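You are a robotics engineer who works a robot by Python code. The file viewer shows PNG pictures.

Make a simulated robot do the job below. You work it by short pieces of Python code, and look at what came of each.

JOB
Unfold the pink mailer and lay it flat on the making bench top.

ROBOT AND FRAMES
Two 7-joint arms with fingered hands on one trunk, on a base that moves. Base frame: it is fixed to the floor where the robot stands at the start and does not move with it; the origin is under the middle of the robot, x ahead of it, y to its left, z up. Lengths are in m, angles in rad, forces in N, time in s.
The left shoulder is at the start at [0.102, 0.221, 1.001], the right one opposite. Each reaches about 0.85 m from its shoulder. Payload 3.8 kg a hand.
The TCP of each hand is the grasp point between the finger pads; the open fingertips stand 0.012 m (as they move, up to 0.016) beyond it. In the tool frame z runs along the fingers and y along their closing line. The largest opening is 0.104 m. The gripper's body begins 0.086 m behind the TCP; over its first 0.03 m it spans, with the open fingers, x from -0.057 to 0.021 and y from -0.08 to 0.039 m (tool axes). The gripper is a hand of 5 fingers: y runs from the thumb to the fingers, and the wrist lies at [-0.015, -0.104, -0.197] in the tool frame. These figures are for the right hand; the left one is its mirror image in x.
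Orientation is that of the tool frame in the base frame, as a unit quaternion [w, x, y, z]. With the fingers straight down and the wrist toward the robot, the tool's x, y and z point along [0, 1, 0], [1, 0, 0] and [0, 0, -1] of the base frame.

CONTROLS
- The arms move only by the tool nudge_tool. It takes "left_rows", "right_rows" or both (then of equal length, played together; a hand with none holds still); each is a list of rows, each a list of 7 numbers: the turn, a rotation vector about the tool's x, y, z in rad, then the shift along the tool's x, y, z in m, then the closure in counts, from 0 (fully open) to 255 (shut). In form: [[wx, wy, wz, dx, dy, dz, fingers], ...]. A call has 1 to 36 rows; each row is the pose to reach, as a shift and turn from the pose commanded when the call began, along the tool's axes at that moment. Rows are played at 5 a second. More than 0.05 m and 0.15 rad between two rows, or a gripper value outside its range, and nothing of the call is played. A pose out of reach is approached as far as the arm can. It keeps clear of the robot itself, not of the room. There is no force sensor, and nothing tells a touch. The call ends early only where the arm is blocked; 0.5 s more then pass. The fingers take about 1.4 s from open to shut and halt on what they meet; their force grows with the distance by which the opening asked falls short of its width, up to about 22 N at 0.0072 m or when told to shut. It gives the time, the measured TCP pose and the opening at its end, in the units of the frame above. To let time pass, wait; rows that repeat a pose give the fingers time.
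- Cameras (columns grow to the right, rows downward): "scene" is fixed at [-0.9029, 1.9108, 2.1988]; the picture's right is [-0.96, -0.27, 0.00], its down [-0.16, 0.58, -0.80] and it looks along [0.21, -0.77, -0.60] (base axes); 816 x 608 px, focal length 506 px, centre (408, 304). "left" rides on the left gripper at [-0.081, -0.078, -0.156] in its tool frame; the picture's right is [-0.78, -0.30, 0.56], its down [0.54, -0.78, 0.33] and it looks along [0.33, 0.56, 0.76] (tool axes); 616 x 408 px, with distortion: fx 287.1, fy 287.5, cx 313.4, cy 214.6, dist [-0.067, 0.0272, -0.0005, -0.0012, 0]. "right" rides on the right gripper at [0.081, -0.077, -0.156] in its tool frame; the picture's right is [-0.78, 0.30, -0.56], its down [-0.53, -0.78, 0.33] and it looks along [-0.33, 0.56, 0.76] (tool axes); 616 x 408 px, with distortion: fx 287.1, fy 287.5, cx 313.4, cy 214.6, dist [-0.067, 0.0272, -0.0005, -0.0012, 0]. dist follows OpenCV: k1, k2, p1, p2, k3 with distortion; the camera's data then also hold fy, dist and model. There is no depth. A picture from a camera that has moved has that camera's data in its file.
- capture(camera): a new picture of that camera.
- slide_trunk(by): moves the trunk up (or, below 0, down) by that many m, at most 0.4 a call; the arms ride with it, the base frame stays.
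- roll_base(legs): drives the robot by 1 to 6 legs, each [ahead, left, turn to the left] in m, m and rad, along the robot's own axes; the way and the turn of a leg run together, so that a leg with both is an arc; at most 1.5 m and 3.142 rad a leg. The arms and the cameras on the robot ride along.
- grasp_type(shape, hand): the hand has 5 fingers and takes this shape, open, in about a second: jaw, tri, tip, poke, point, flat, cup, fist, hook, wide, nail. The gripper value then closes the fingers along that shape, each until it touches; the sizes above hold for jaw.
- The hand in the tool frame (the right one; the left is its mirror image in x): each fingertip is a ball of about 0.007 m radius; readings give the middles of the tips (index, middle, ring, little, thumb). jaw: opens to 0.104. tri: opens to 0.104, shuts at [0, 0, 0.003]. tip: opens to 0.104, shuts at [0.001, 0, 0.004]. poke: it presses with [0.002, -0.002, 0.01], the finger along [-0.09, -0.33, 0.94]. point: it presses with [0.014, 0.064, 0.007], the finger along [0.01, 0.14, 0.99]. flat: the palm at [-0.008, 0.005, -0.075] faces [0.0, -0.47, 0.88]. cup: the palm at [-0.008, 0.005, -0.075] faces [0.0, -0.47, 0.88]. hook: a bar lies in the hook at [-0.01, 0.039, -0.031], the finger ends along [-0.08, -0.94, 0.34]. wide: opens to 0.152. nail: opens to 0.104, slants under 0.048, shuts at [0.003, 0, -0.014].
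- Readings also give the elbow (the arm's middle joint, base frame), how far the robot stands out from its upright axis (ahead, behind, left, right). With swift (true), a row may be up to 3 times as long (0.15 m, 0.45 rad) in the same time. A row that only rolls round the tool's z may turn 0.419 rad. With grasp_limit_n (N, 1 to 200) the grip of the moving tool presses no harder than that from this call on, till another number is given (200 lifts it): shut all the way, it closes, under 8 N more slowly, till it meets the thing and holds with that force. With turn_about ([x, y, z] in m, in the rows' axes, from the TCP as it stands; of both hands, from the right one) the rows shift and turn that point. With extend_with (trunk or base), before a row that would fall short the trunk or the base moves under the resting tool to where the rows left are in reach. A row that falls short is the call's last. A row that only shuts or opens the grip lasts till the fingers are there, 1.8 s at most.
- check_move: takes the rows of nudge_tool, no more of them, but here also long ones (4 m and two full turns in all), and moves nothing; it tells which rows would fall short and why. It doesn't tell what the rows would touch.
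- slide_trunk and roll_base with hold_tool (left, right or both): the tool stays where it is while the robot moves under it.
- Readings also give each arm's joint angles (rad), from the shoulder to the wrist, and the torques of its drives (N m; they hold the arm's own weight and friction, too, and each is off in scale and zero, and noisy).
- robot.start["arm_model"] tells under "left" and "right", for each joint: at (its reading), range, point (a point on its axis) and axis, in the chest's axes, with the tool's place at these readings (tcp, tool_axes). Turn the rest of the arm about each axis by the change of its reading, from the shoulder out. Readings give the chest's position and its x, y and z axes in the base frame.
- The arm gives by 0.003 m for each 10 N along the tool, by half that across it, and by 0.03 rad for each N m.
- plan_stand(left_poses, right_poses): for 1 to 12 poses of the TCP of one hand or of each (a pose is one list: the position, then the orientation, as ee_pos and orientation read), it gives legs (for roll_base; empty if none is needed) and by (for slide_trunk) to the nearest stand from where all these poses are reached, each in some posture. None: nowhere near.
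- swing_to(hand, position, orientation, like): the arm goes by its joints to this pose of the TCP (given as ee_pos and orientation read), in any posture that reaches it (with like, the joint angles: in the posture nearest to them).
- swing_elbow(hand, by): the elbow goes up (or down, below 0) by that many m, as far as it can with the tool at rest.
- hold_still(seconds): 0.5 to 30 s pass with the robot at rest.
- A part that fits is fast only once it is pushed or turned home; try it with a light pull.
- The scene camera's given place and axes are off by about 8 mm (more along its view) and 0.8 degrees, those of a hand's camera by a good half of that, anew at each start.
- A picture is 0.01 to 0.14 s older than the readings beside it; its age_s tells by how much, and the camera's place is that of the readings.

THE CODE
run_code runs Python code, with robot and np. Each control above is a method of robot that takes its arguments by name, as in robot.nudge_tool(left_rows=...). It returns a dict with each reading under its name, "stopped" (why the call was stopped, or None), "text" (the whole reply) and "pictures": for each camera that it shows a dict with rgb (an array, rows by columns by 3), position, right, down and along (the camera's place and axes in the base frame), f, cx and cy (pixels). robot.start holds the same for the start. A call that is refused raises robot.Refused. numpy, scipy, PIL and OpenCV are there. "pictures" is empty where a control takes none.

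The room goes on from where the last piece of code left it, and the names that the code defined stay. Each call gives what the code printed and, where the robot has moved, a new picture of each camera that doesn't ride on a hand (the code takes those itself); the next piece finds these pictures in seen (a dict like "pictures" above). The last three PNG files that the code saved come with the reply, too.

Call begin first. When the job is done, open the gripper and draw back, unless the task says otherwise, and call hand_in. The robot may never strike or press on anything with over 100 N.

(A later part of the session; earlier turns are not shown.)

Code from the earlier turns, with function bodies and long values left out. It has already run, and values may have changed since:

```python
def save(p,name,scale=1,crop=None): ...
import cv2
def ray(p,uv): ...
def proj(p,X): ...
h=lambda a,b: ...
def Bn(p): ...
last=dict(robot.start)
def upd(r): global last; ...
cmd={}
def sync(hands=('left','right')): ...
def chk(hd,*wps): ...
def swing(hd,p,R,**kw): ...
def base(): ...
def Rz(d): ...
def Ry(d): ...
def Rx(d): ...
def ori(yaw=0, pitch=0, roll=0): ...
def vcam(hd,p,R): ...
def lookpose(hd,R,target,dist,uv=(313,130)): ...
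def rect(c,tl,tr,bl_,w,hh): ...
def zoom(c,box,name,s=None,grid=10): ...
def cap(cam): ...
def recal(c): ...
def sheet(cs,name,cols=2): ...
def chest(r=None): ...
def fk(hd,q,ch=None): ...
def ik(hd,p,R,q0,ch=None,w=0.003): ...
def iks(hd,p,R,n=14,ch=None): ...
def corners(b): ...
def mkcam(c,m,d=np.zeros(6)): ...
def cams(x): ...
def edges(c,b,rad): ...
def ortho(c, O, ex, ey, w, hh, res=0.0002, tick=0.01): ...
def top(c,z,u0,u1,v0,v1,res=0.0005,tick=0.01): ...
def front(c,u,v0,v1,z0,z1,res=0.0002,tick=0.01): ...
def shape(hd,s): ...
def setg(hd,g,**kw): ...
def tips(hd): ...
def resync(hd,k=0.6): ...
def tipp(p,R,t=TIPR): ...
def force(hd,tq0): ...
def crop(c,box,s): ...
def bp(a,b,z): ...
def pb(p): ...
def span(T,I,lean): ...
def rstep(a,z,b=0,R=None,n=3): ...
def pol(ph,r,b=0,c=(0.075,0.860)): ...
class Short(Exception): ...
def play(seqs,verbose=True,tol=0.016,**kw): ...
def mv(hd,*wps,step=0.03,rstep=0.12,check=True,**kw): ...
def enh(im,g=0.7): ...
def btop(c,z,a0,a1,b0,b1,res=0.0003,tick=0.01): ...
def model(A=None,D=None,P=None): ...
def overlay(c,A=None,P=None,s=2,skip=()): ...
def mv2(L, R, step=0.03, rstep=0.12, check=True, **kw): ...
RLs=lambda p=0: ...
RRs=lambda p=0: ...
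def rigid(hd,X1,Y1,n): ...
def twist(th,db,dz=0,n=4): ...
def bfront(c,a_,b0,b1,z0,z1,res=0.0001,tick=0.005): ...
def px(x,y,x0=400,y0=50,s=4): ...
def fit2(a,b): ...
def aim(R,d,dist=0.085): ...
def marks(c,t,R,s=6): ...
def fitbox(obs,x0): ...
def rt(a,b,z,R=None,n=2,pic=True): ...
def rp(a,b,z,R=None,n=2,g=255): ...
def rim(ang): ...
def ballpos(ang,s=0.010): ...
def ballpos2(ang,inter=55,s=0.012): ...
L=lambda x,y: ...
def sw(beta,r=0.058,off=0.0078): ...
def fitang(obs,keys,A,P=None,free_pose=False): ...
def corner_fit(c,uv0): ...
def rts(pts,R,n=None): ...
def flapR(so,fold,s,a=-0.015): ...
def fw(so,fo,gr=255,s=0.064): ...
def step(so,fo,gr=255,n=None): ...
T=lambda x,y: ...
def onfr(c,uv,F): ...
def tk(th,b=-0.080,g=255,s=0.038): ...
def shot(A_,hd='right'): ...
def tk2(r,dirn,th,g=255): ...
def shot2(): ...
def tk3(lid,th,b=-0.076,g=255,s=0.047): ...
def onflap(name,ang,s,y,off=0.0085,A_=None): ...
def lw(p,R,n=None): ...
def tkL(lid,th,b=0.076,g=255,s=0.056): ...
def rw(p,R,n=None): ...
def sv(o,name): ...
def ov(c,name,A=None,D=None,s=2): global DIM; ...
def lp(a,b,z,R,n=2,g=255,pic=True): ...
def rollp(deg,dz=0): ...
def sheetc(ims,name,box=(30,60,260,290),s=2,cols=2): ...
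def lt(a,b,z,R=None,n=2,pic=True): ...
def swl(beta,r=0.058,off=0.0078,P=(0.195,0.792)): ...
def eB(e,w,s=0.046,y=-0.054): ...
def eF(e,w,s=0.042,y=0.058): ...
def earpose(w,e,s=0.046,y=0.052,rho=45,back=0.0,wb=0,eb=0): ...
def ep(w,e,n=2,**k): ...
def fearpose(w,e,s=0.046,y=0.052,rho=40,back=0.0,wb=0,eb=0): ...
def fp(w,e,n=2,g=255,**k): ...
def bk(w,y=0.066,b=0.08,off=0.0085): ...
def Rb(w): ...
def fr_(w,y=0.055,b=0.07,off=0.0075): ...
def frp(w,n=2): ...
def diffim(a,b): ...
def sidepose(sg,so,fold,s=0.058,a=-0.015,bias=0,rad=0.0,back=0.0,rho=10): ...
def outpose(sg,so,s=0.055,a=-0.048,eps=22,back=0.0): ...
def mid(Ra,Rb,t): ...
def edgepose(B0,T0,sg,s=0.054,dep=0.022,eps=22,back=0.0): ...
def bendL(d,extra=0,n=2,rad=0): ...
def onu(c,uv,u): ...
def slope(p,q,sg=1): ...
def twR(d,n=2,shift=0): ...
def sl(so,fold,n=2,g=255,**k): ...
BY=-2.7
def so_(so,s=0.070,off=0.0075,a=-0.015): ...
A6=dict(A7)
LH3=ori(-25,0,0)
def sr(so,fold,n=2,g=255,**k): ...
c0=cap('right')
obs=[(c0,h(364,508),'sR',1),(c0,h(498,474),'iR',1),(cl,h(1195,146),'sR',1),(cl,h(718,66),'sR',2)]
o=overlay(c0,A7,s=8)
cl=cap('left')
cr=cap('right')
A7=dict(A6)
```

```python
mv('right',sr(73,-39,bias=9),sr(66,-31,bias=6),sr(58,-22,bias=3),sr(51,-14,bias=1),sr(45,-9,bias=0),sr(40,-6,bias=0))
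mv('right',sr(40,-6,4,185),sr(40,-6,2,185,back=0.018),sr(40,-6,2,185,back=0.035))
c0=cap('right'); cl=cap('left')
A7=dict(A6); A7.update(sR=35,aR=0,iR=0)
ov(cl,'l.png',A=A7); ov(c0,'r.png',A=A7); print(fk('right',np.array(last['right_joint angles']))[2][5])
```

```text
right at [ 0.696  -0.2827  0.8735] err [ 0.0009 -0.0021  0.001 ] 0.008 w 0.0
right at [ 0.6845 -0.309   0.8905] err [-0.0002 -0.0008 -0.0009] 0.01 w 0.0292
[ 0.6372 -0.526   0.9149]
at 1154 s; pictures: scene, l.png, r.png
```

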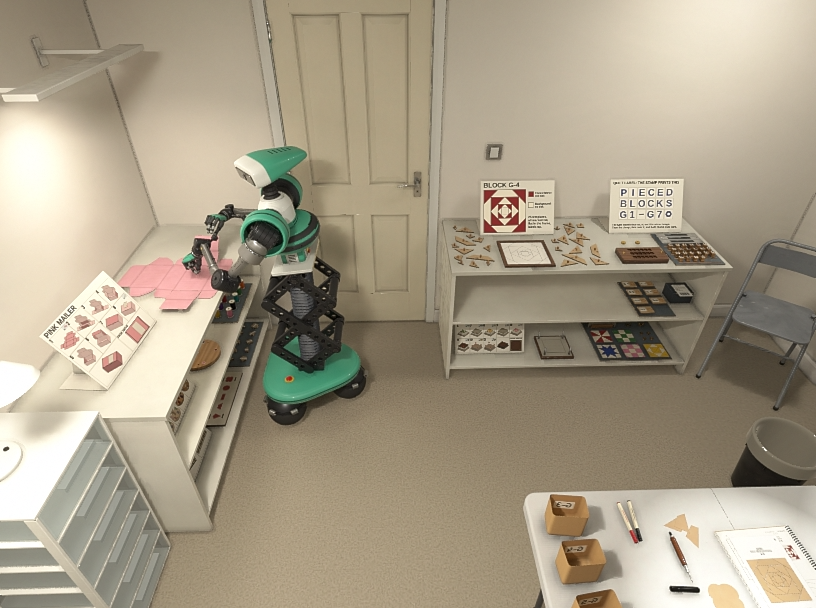

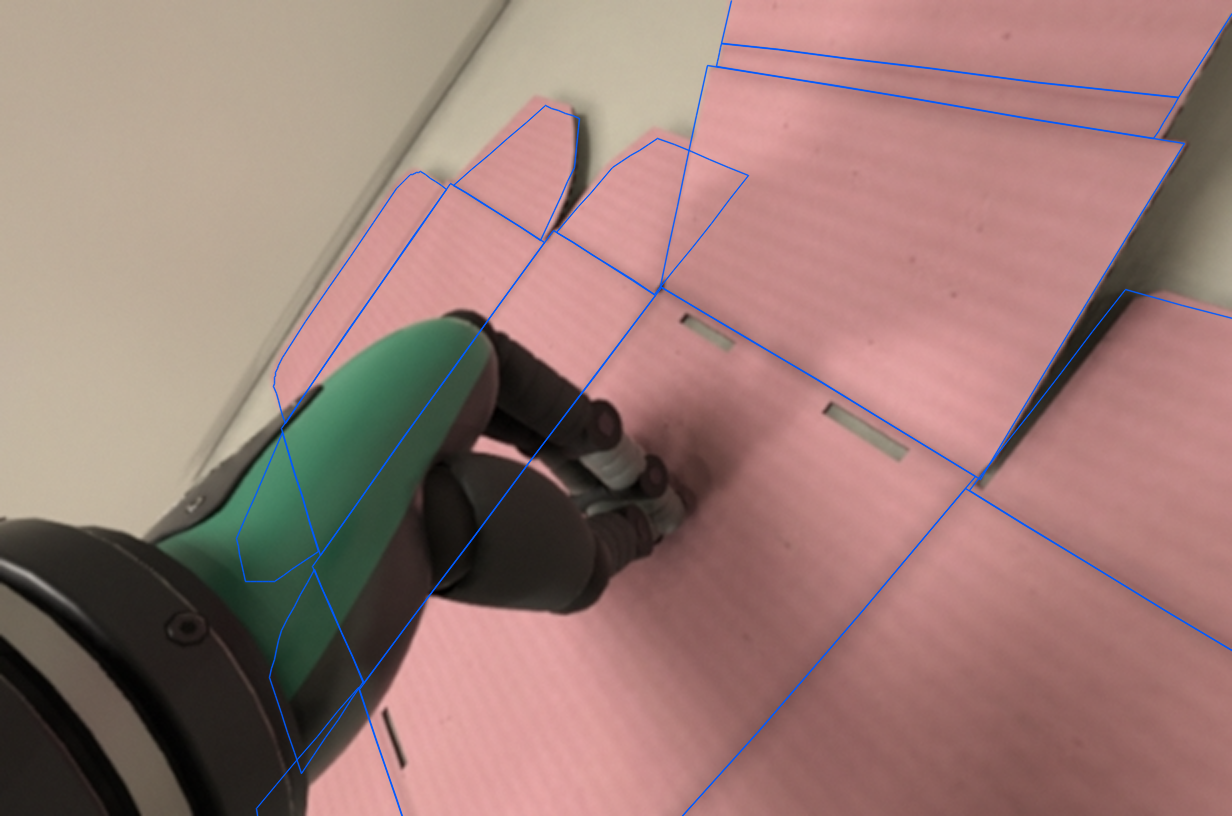

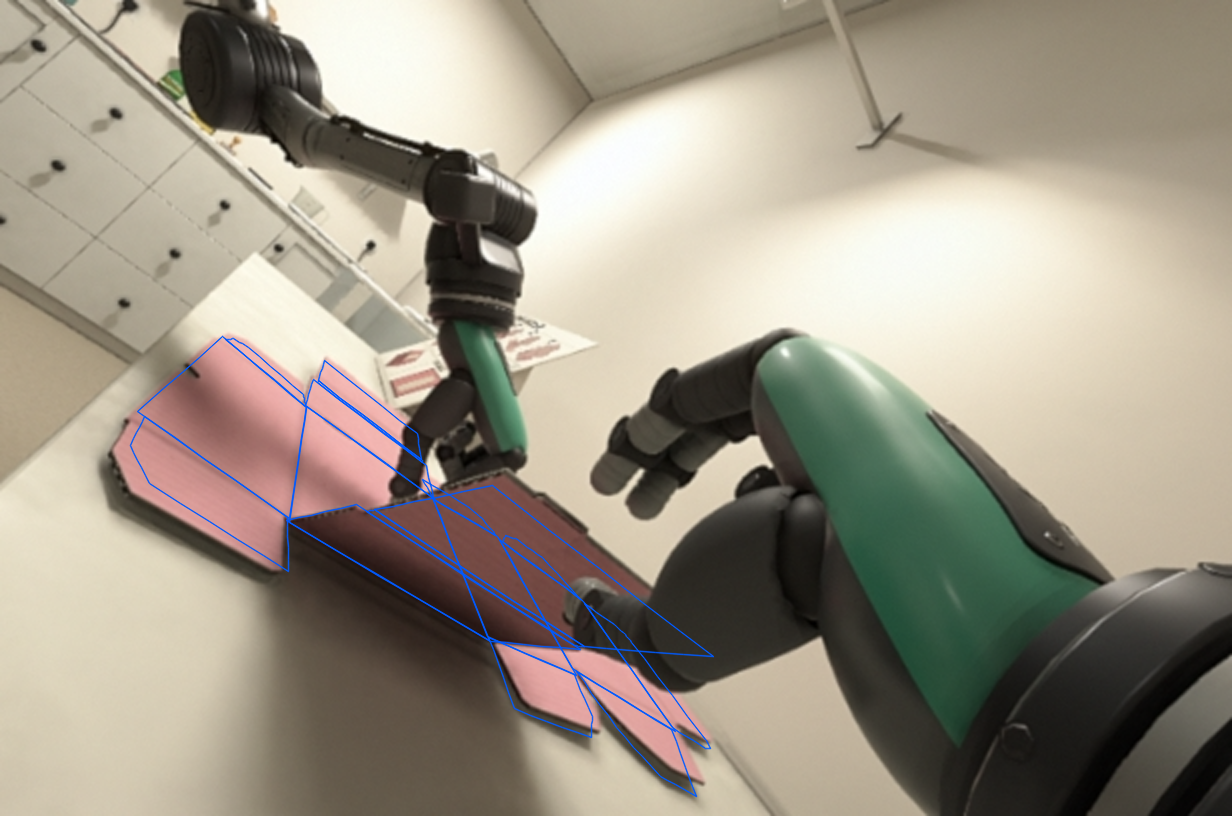

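```python
p_,R_=cmd['right'][:2]
mv('right',(p_+np.array([0,0.008,0.045]),ori(72,42,0),185),(bp(-0.04,-0.23,0.97),ori(60,10,0),185))
shape('right','point')
RR2=ori(55+BY,5,0)
def sor(so,s=0.070,off=0.0075,a=-0.015):
    t=np.radians(so); return bp(a,-(0.113+s*np.cos(t)-off*np.sin(t)),0.783+s*np.sin(t)+off*np.cos(t))
mv('right',rw(sor(48)+[0,0,0.07],RR2),rw(sor(48),RR2,3))
mv('right',*[rw(sor(w),RR2,2) for w in (38,29,20,12,4)])
tr0=np.array(last['right_joint torques'])
def rtt(a,b,z,R,n=2):
    mv('right',rw(bp(a,b,z),R,n),verbose=False,tol=0.02); print('tip',pb(tips('right')[0]).round(4),'F',force('right',tr0))
rtt(-0.015,-0.183,0.787,RR2,3)
ims=[cap('left'),cap('right')]
rtt(-0.015,-0.183,0.797,RR2); rtt(-0.015,-0.205,0.815,RR2); rtt(-0.015,-0.232,0.812,RR2); rtt(-0.015,-0.235,0.787,RR2,4)
mv('right',rw(bp(-0.015,-0.235,0.80),RR2,3),rw(bp(-0.015,-0.23,0.84),RR2,4),rw(bp(-0.02,-0.19,0.90),RR2))
cl=cap('left'); cr=cap('right'); A7=dict(A6); A7.update(sR=4,aR=1,iR=0)
ov(cl,'l.png',A=A7); ov(cr,'r.png',A=A7); sheet(ims,'s.png')
```

```text
right at [ 0.6699 -0.2831  0.9701] err [-0.0003 -0.0027  0.0001] 0.007 w 0.0292
right at [ 0.6726 -0.2664  0.8341] err [ 0.0019 -0.0015 -0.0004] 0.005 w 0.0001
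right at [ 0.6709 -0.295   0.7889] err [ 0.0015 -0.0021 -0.0009] 0.005 w 0.0001
tip [-0.0128 -0.1867  0.7889] F [-1.5 -0.6  3.6]
tip [-0.0141 -0.1863  0.7957] F [-0.9 -0.3 -0.4]
tip [-0.0141 -0.2092  0.8144] F [-0.8  0.7 -0.3]
tip [-0.0146 -0.2363  0.8117] F [ 4.1  2.9 -3.8]
tip [-0.0145 -0.2369  0.7881] F [1.2 1.6 0.5]
right at [ 0.6628 -0.3006  0.8947] err [-0.0012 -0.0002  0.0003] 0.005 w 0.096
at 1169 s; pictures: scene, l.png, r.png, s.png
```

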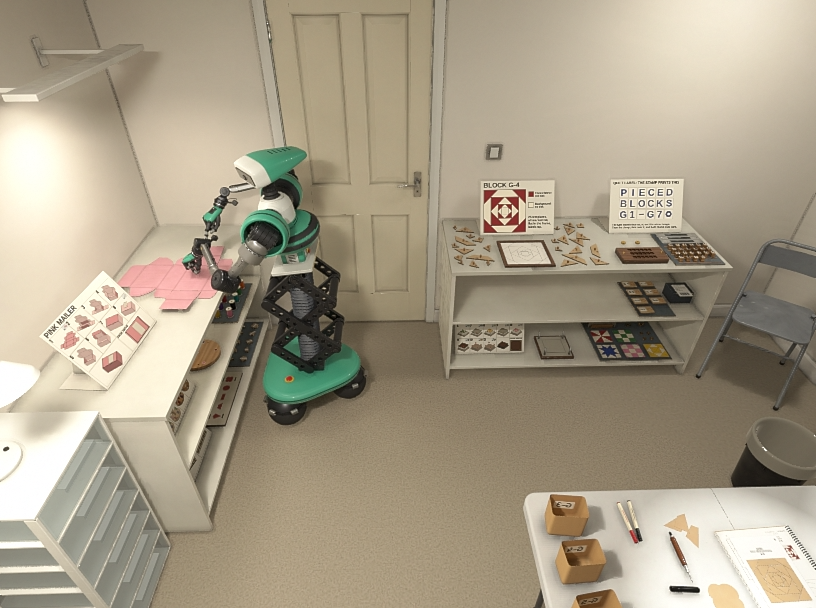

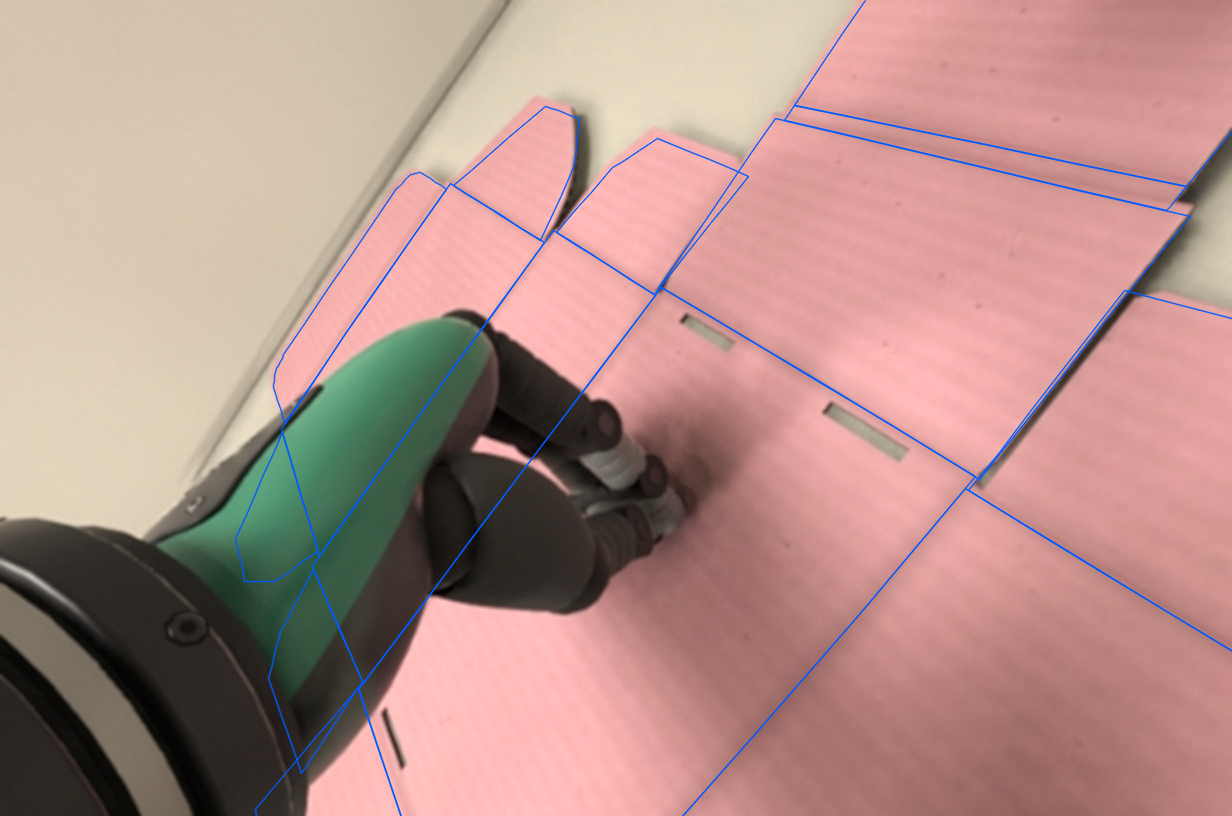

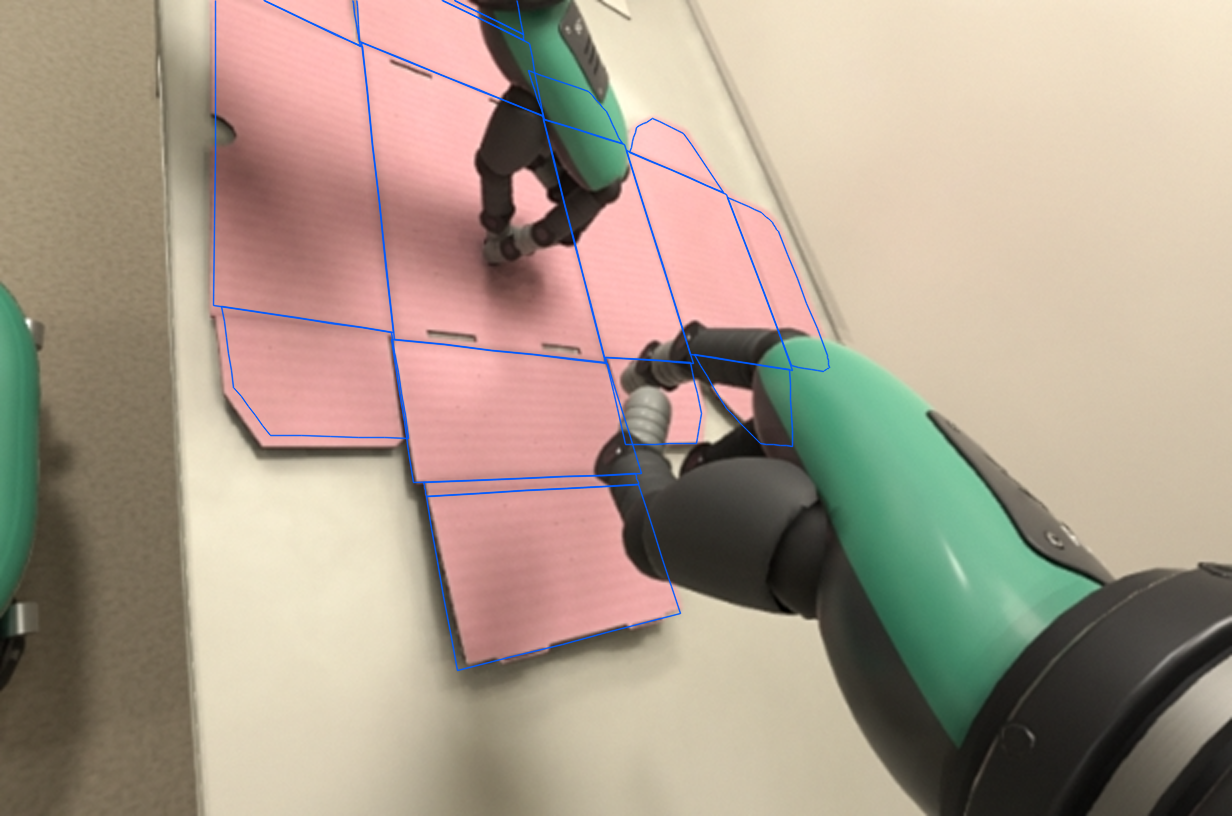

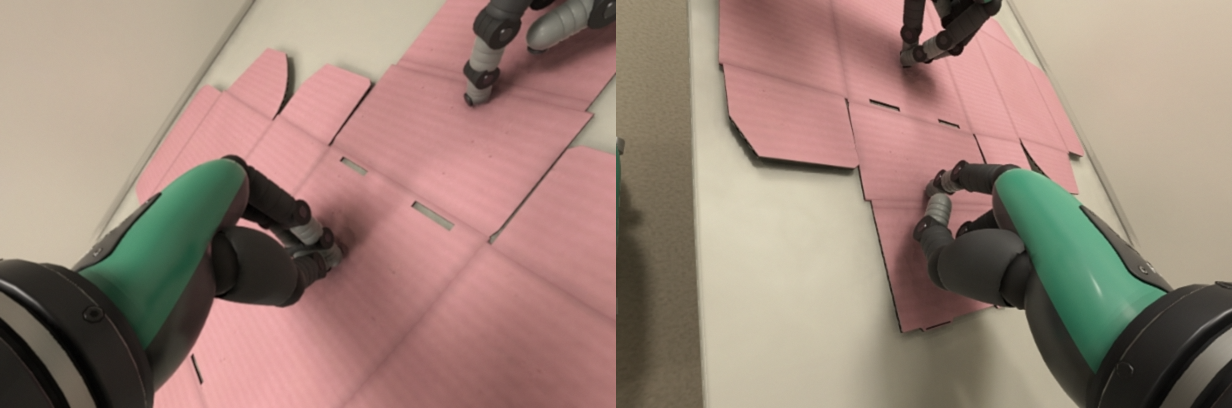

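```python
A6=dict(A7)
for a,b in [(-0.118,-0.15),(-0.125,-0.07)]:
    mv('right',rw(bp(a,b,0.83),RR2),rw(bp(a,b,0.80),RR2,2),rw(bp(a,b,0.7875),RR2,3),rw(bp(a,b,0.7875),RR2,2),rw(bp(a,b,0.80),RR2,3),rw(bp(a,b,0.83),RR2,2),verbose=False,tol=0.02)
mv('left',(bp(0,-0.035,0.80),LH3,255,3),(bp(0,-0.02,0.85),LH3,255,3),(np.array([0.70,0.12,0.92]),LH3,255))
Rv=outpose(1,78,eps=0)[1]; Lv=outpose(-1,78,eps=0)[1]
pr=np.array([0.665,-0.25,0.862]); pl=np.array([0.665,0.15,0.862])
print('cams',pr+Rv@np.array([0.081,-0.077,-0.156]),pl+Lv@np.array([-0.081,-0.077,-0.156]))
chk('right',(np.array([0.665,-0.25,0.92]),RR2,0),(pr+[0,0,0.05],Rv,0),(pr,Rv,0))
chk('left',(pl+[0,0,0.05],Lv,255),(pl,Lv,255))
iks('right',pr,Rv); iks('left',pl,Lv)
```

```text
left at [0.6985 0.1193 0.9203] err [-0.0015 -0.0007  0.0003] 0.007 w 0.0001
cams [ 0.5048 -0.3347  0.7988] [0.5135 0.2494 0.7988]
every row is in reach
right fingertips at the last pose, as now bent (base frame): [[0.696, 0.017, 0.835], [0.656, -0.058, 0.873], [0.651, -0.059, 0.888], [0.646, -0.057, 0.9], [0.678, -0.019, 0.838]]
every row is in reach
left fingertips at the last pose, as now bent (base frame): [[0.589, 0.347, 0.85], [0.59, 0.341, 0.868], [0.523, 0.324, 0.886], [0.519, 0.322, 0.898], [0.588, 0.343, 0.86]]
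   [ 0.06  1.46 -0.83  2.08  1.3   0.57 -2.03] margin 0.43 elbow [ 0.27 -0.5   1.12]
   [-0.47  0.47  0.2   2.08 -1.24  0.53 -0.05] margin 0.43 elbow [ 0.14 -0.35  0.94]
   [ 0.28  1.48 -1.06  2.08 -1.81 -0.6   1.09] margin 0.43 elbow [ 0.28 -0.5   1.12]
   [-0.24  0.84 -0.37  2.15 -0.34  0.03 -0.85] margin 0.37 elbow [0.21 0.44 0.97]
   [-0.26  0.81 -0.34  2.15 -0.96  0.05 -0.24] margin 0.37 elbow [0.2  0.44 0.97]
   [ 0.29  1.19 -1.02  2.15 -1.52 -0.39  0.6 ] margin 0.37 elbow [0.29 0.49 1.04]
at 1180 s; pictures: scene
```

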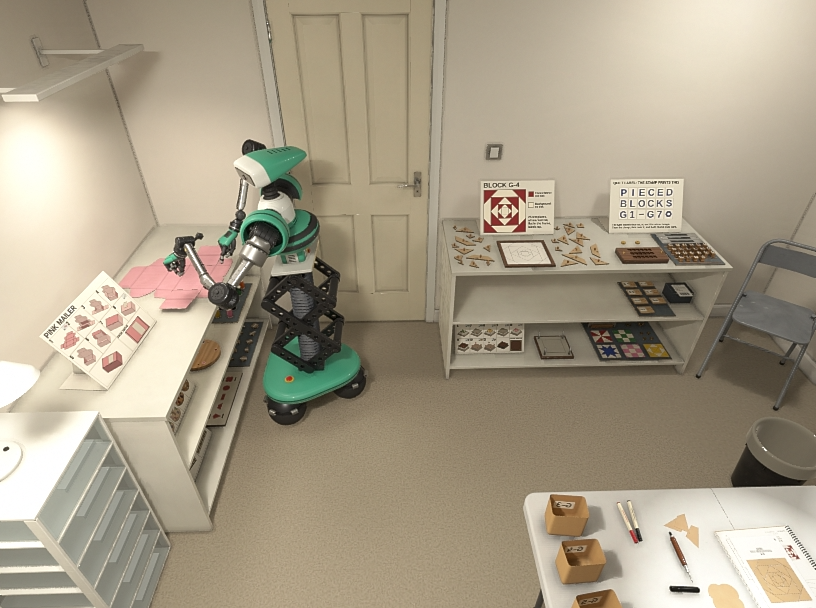

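```python
print(last['right_joint angles'],Bn(last['right_elbow']) if callable(Bn) else '')
mv('right',(np.array([0.64,-0.22,0.90]),RR2,0),(np.array([0.70,-0.27,0.96]),ori(50,5,0),0))
upd(robot.swing_elbow(hand='right',by=-0.12)); sync(('right',)); print(last['right_joint angles'])
pl=np.array([0.665,0.08,0.862])
mv('left',(pl+[0,0,0.06],Lv,255),(pl,Lv,255))
print(last['left_joint angles'])
cl=cap('left'); print(cl['position']); save(cl,'l.png',2); ov(cl,'l2.png');
```

```text
[-0.646, 2.32, -0.024, 2.316, 2.201, 0.239, -0.642] [ 0.4164 -0.4248  1.2933]
right at [ 0.7025 -0.2719  0.9591] err [ 0.0025 -0.0019 -0.0009] 0.004 w 0.0001
[-0.86, 1.761, 0.855, 1.885, 2.026, -0.766, -0.604]
left at [0.661  0.081  0.8608] err [-0.004   0.001  -0.0012] 0.008 w 0.0001
[0.412, 0.991, -1.169, 2.145, -1.136, -0.457, 0.126]
[0.511  0.18   0.8007]
at 1189 s; pictures: scene, l.png, l2.png
```

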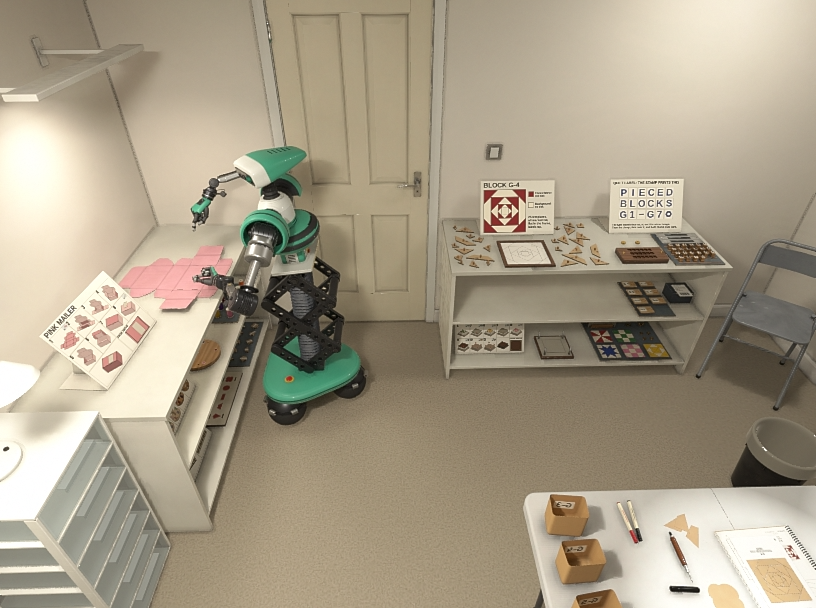

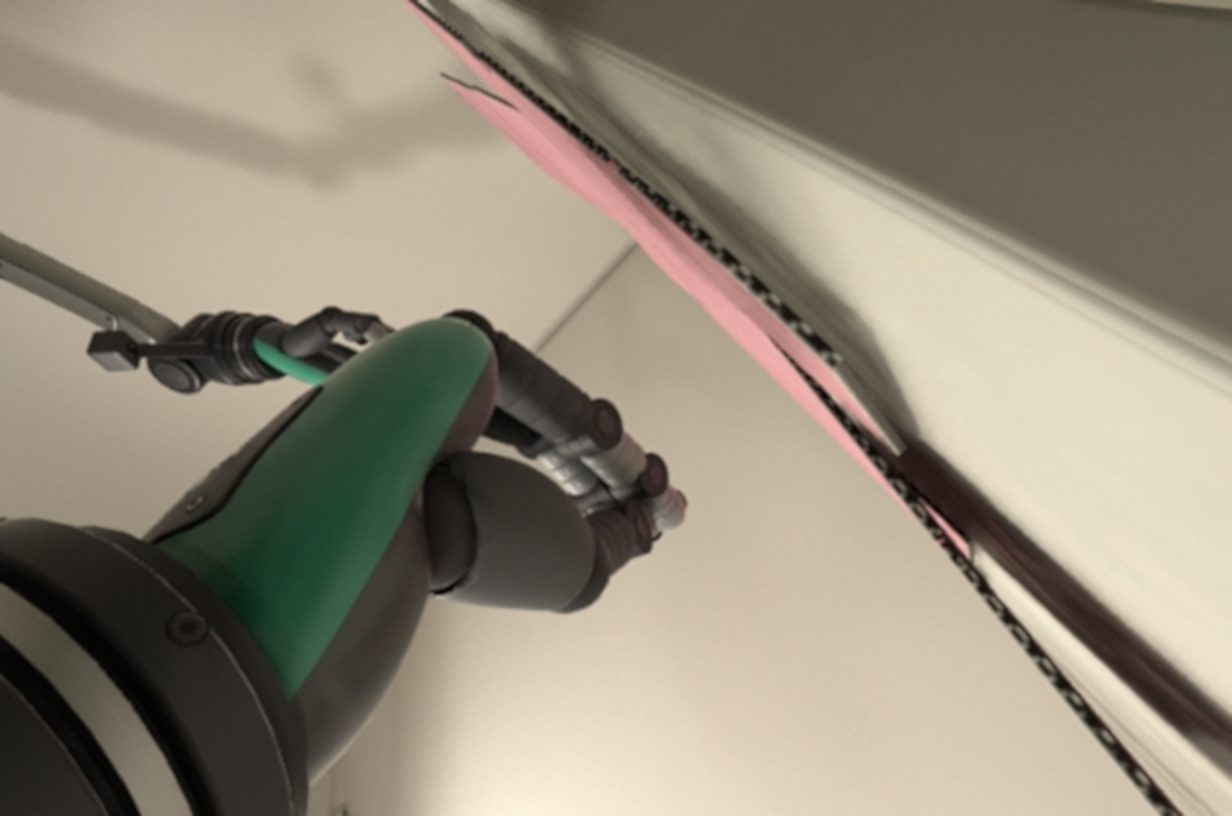

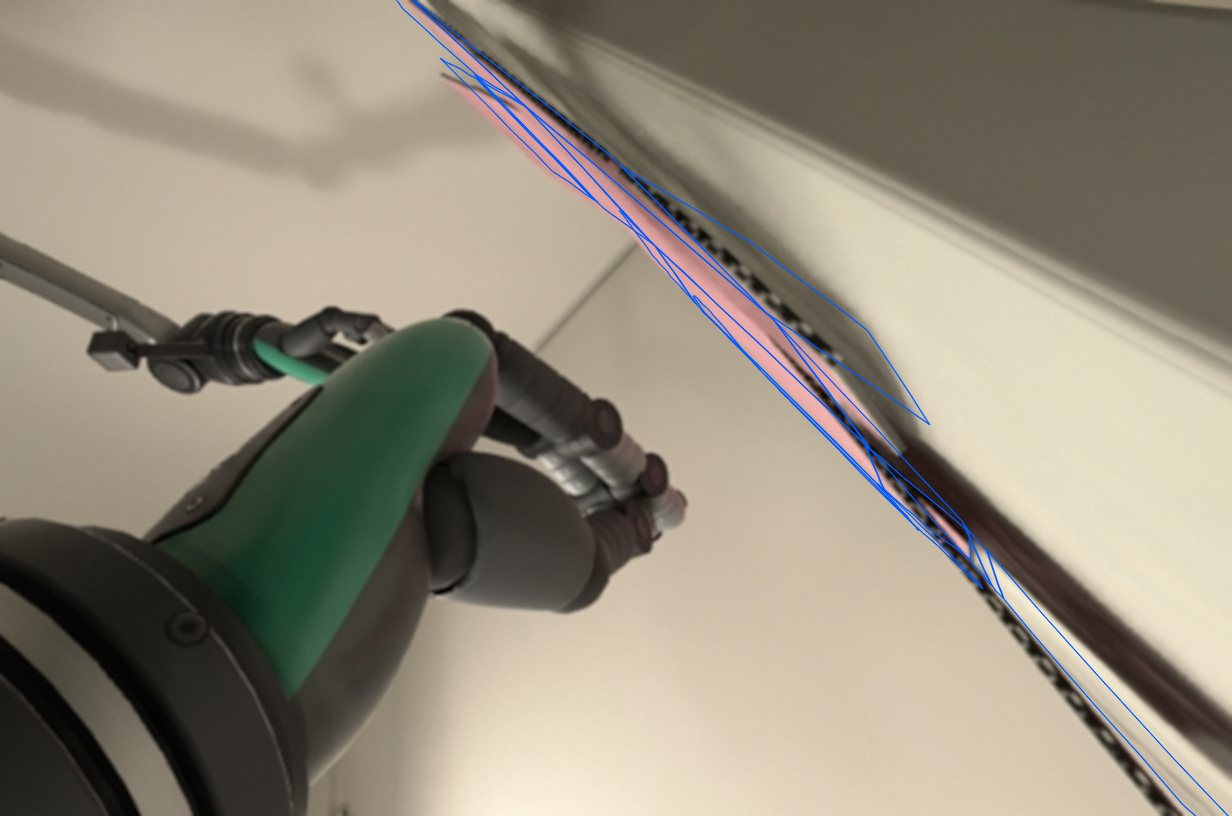

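```python
def rayod(c,uv):
    d=ray(c,uv); o=np.array(c['position'])
    if isinstance(d,tuple): o,d=d
    return pb(o),Rz(BY).T@d
def hat(c,uv,a=None,b=None):
    o,d=rayod(c,uv)
    if b is None: t=(a-o[0])/d[0]
    elif a is None: t=(b-o[1])/d[1]
    else: t=(np.array([a,b])-o[:2])@d[:2]/(d[:2]@d[:2])
    p=o+t*d; return p[:2].round(3),round((p[2]-0.782)*1000,1)
for nm,uv,a,b in [('iL',(1170,812),-0.065,None),('iL mid',(1070,695),-0.065,None),('rimL',(975,575),-0.066,None),('sL mid',(880,468),-0.07,None),('sL base',(778,342),-0.07,0.113),('eFL c',(838,360),-0.129,0.172),('eFL r',(903,452),-0.07,0.171),('F L',(612,160),-0.1477,0.109),('F',(480,55),-0.1477,None),('F2',(415,3),-0.1477,None),('iR tip',(441,74),-0.065,-0.279),('iR tip back',(552,176),0.065,-0.279)]:
    print(nm,hat(cl,h(*uv),a,b))
def level(c,yaw,f=700,W_=1300,H_=360):
    # virtual level camera
    fw=np.array([np.cos(np.radians(yaw)),np.sin(np.radians(yaw)),0]); rt_=np.array([fw[1],-fw[0],0]); up=np.array([0,0,1.])
    xs,ys=np.meshgrid(np.arange(W_)-W_/2,np.arange(H_)-H_*0.35)
    P=np.array(c['position'])+(fw+xs[...,None]/f*rt_-ys[...,None]/f*up).reshape(-1,3)
    uv=np.array(proj(c,P)).reshape(H_,W_,2).astype(np.float32)
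    return cv2.remap(c['rgb'],uv[...,0],uv[...,1],cv2.INTER_CUBIC)
sv(level(cl,-35),'lv.png')
```

```text
iL (array([-0.065,  0.253]), np.float64(19.0))
iL mid (array([-0.065,  0.232]), np.float64(16.9))
rimL (array([-0.066,  0.203]), np.float64(13.4))
sL mid (array([-0.07 ,  0.171]), np.float64(11.3))
sL base (array([-0.066,  0.119]), np.float64(5.1))
eFL c (array([-0.129,  0.172]), np.float64(6.1))
eFL r (array([-0.07 ,  0.172]), np.float64(4.5))
F L (array([-0.147,  0.109]), np.float64(7.1))
F (array([-0.148,  0.016]), np.float64(7.4))
F2 (array([-0.148, -0.077]), np.float64(7.4))
iR tip (array([-0.058, -0.277]), np.float64(22.2))
iR tip back (array([ 0.068, -0.277]), np.float64(17.9))
at 1189 s; pictures: lv.png
```

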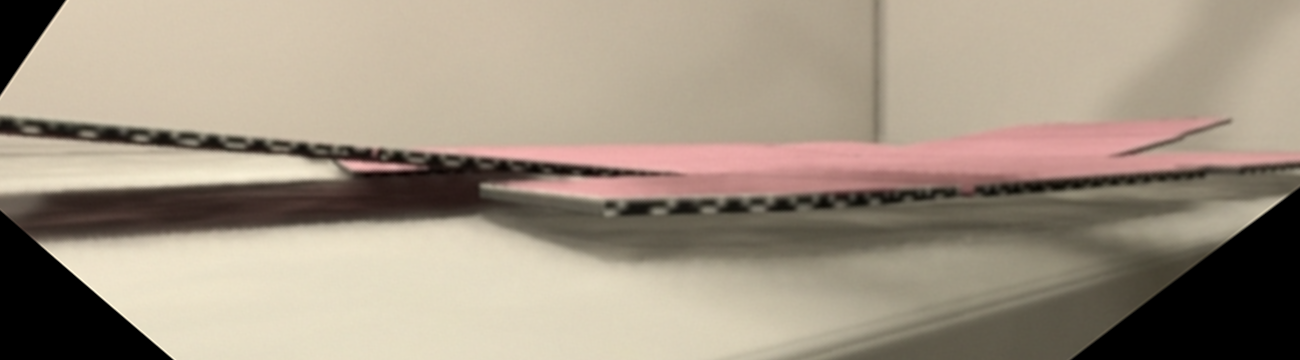

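```python
mv('left',(pl+[0,0,0.07],Lv,255),(np.array([0.66,0.12,1.0]),ori(-45,5,0),255))
shape('left','jaw'); shape('right','jaw')
mv('right',(np.array([0.66,-0.24,1.02]),ori(45,5,0),0))
print(last['left_joint angles'],last['right_joint angles'],last['left_width'],last['right_width'])
cl=cap('left'); cr=cap('right'); A6.update(sL=6,sR=6,eFL=0,eFR=0,F=3)
save(cl,'l.png',2); save(cr,'r.png',2); save(cap('scene'),'s.png',4,(30,200,290,400))
```

```text
left at [0.6575 0.1183 0.9984] err [-0.0025 -0.0017 -0.0016] 0.004 w 0.0001
right at [ 0.658  -0.2379  1.0209] err [-0.002   0.0021  0.0009] 0.006 w 0.1022
[1.038, 1.028, -0.824, 2.225, 1.223, -1.185, 0.269] [-0.677, 1.635, 0.885, 2.135, 1.798, -0.901, -0.218] 0.1026 0.1022
at 1196 s; pictures: scene, l.png, r.png, s.png
```

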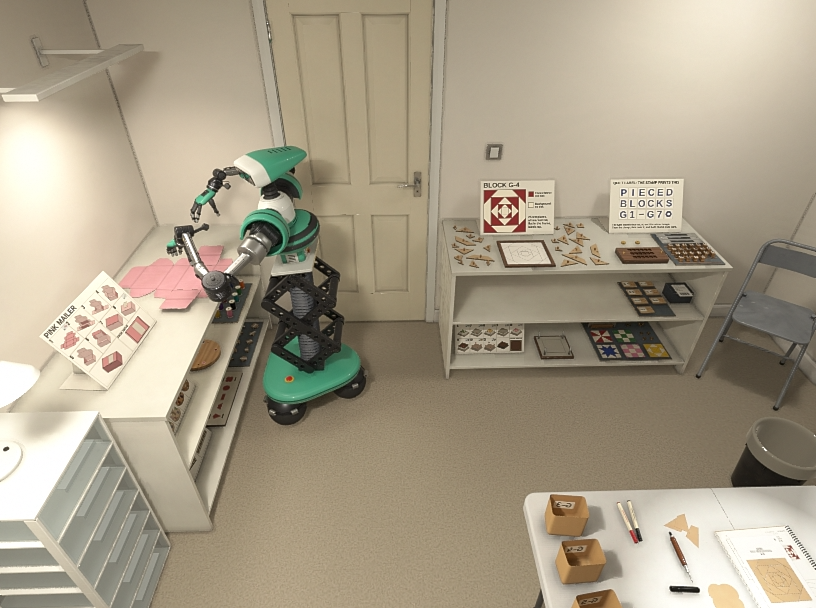

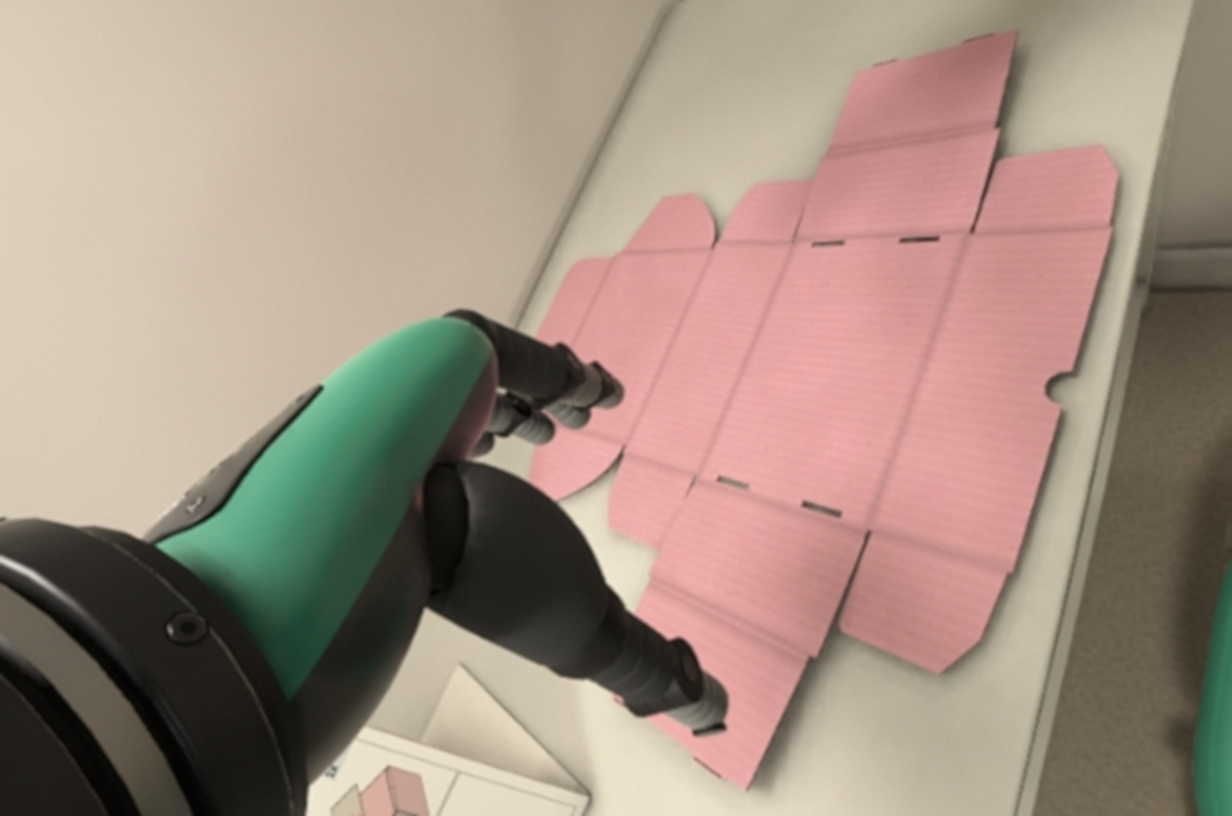

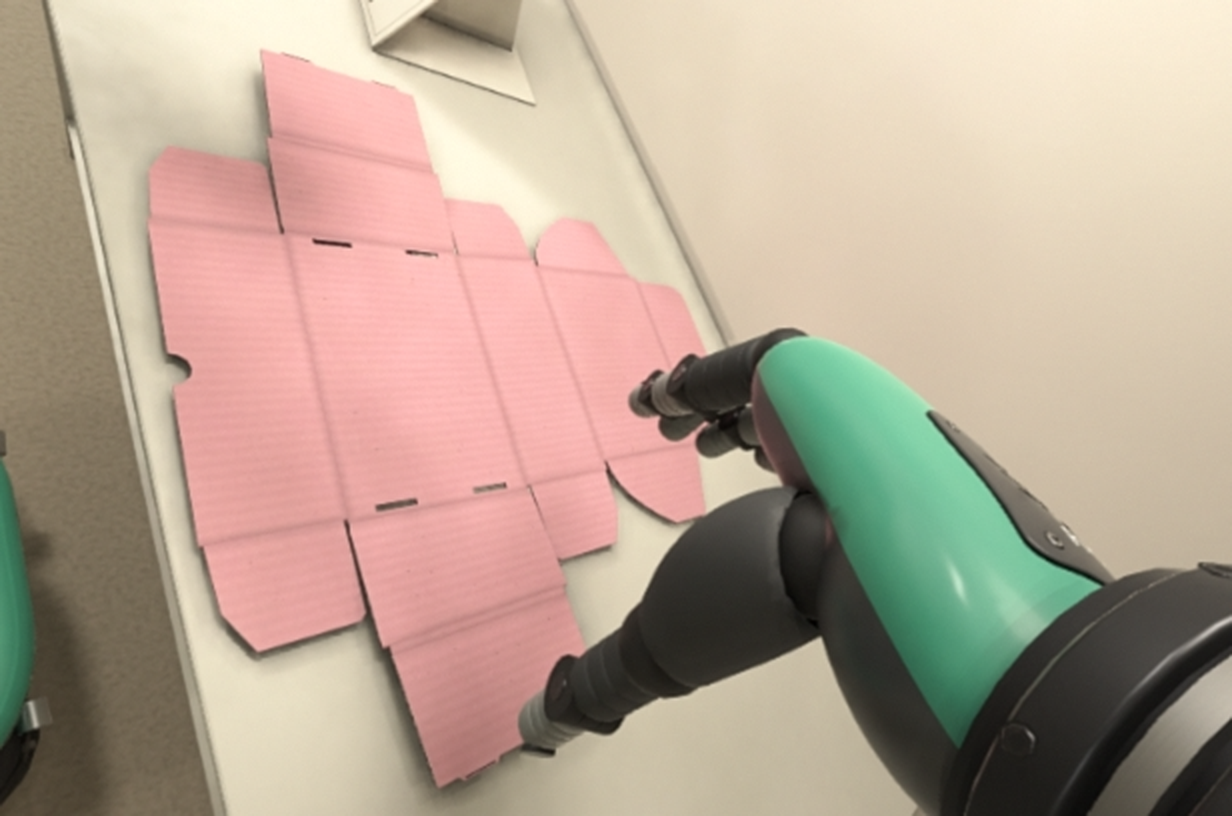

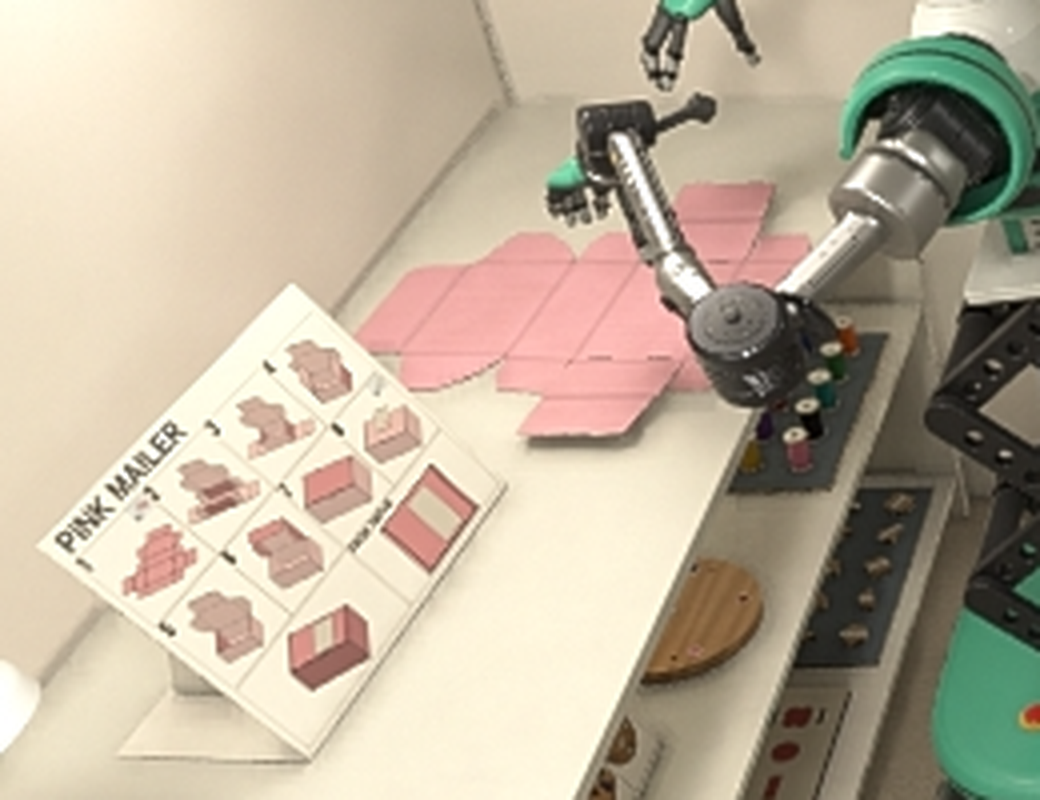

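```python
upd(robot.hold_still(seconds=20))
cl2=cap('left'); cr2=cap('right'); cs=cap('scene')
s0=robot.start['pictures']['scene']
sv(np.hstack([diffim(cl,cl2),diffim(cr,cr2)]),'d.png')
sv(diffim(s0,cs),'d2.png')
sv(np.hstack([cv2.resize(x['rgb'][200:540,0:300],None,fx=2,fy=2,interpolation=cv2.INTER_CUBIC) for x in (s0,cs)]),'cmp.png')
```

```text
at 1216 s; pictures: scene, d.png, d2.png, cmp.png
```

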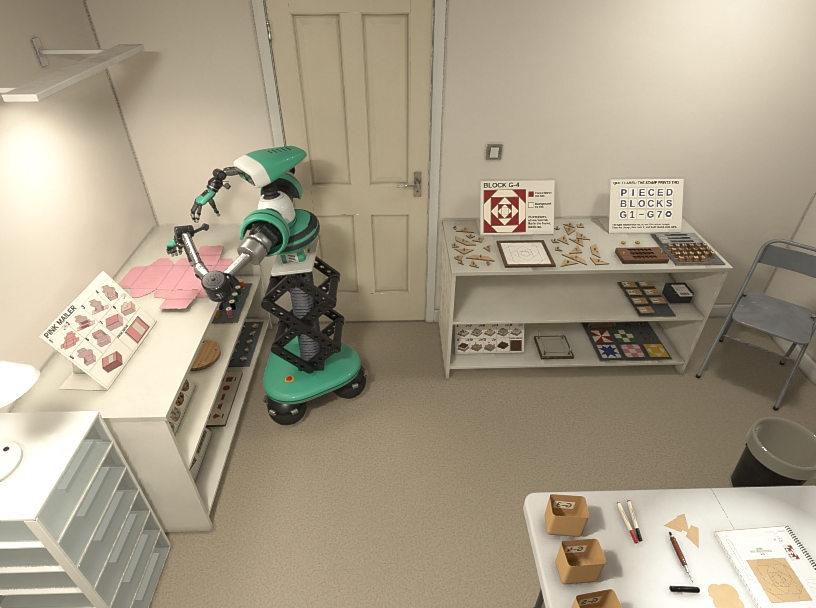

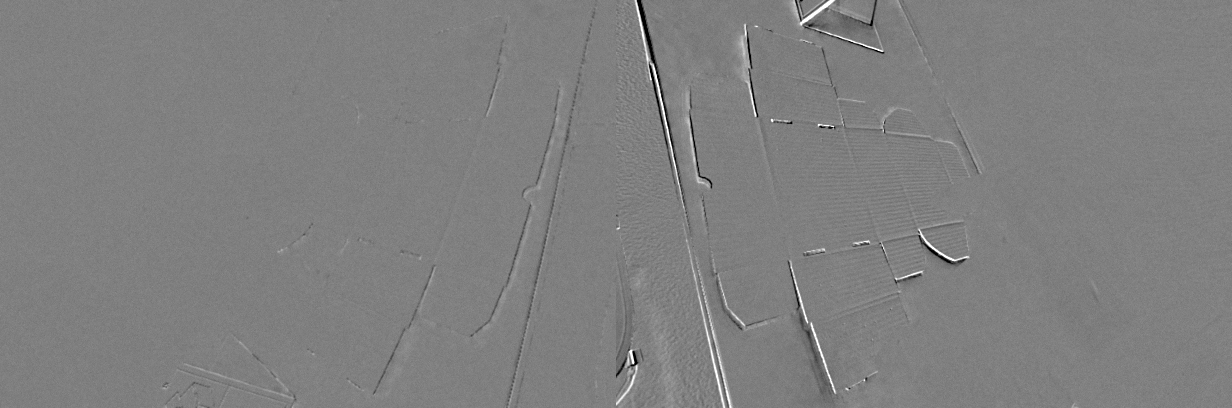

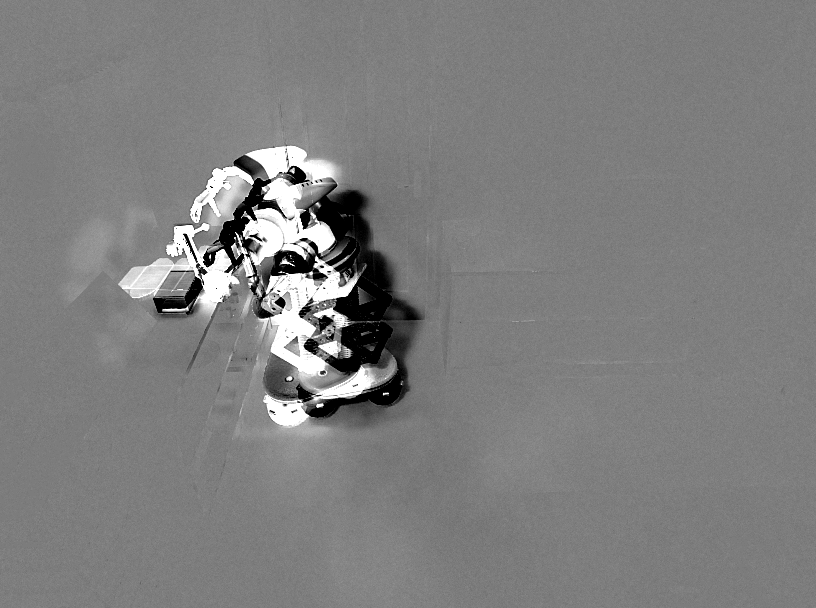

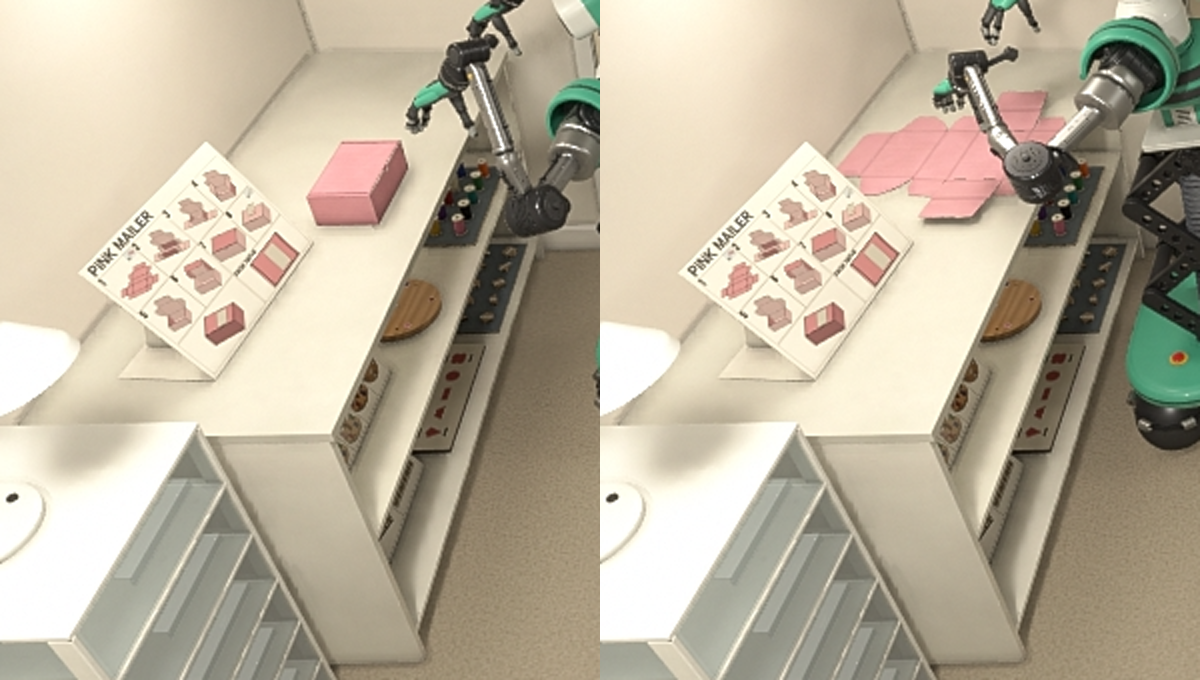

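Request:
hand_in()

```text
Handed in.
```

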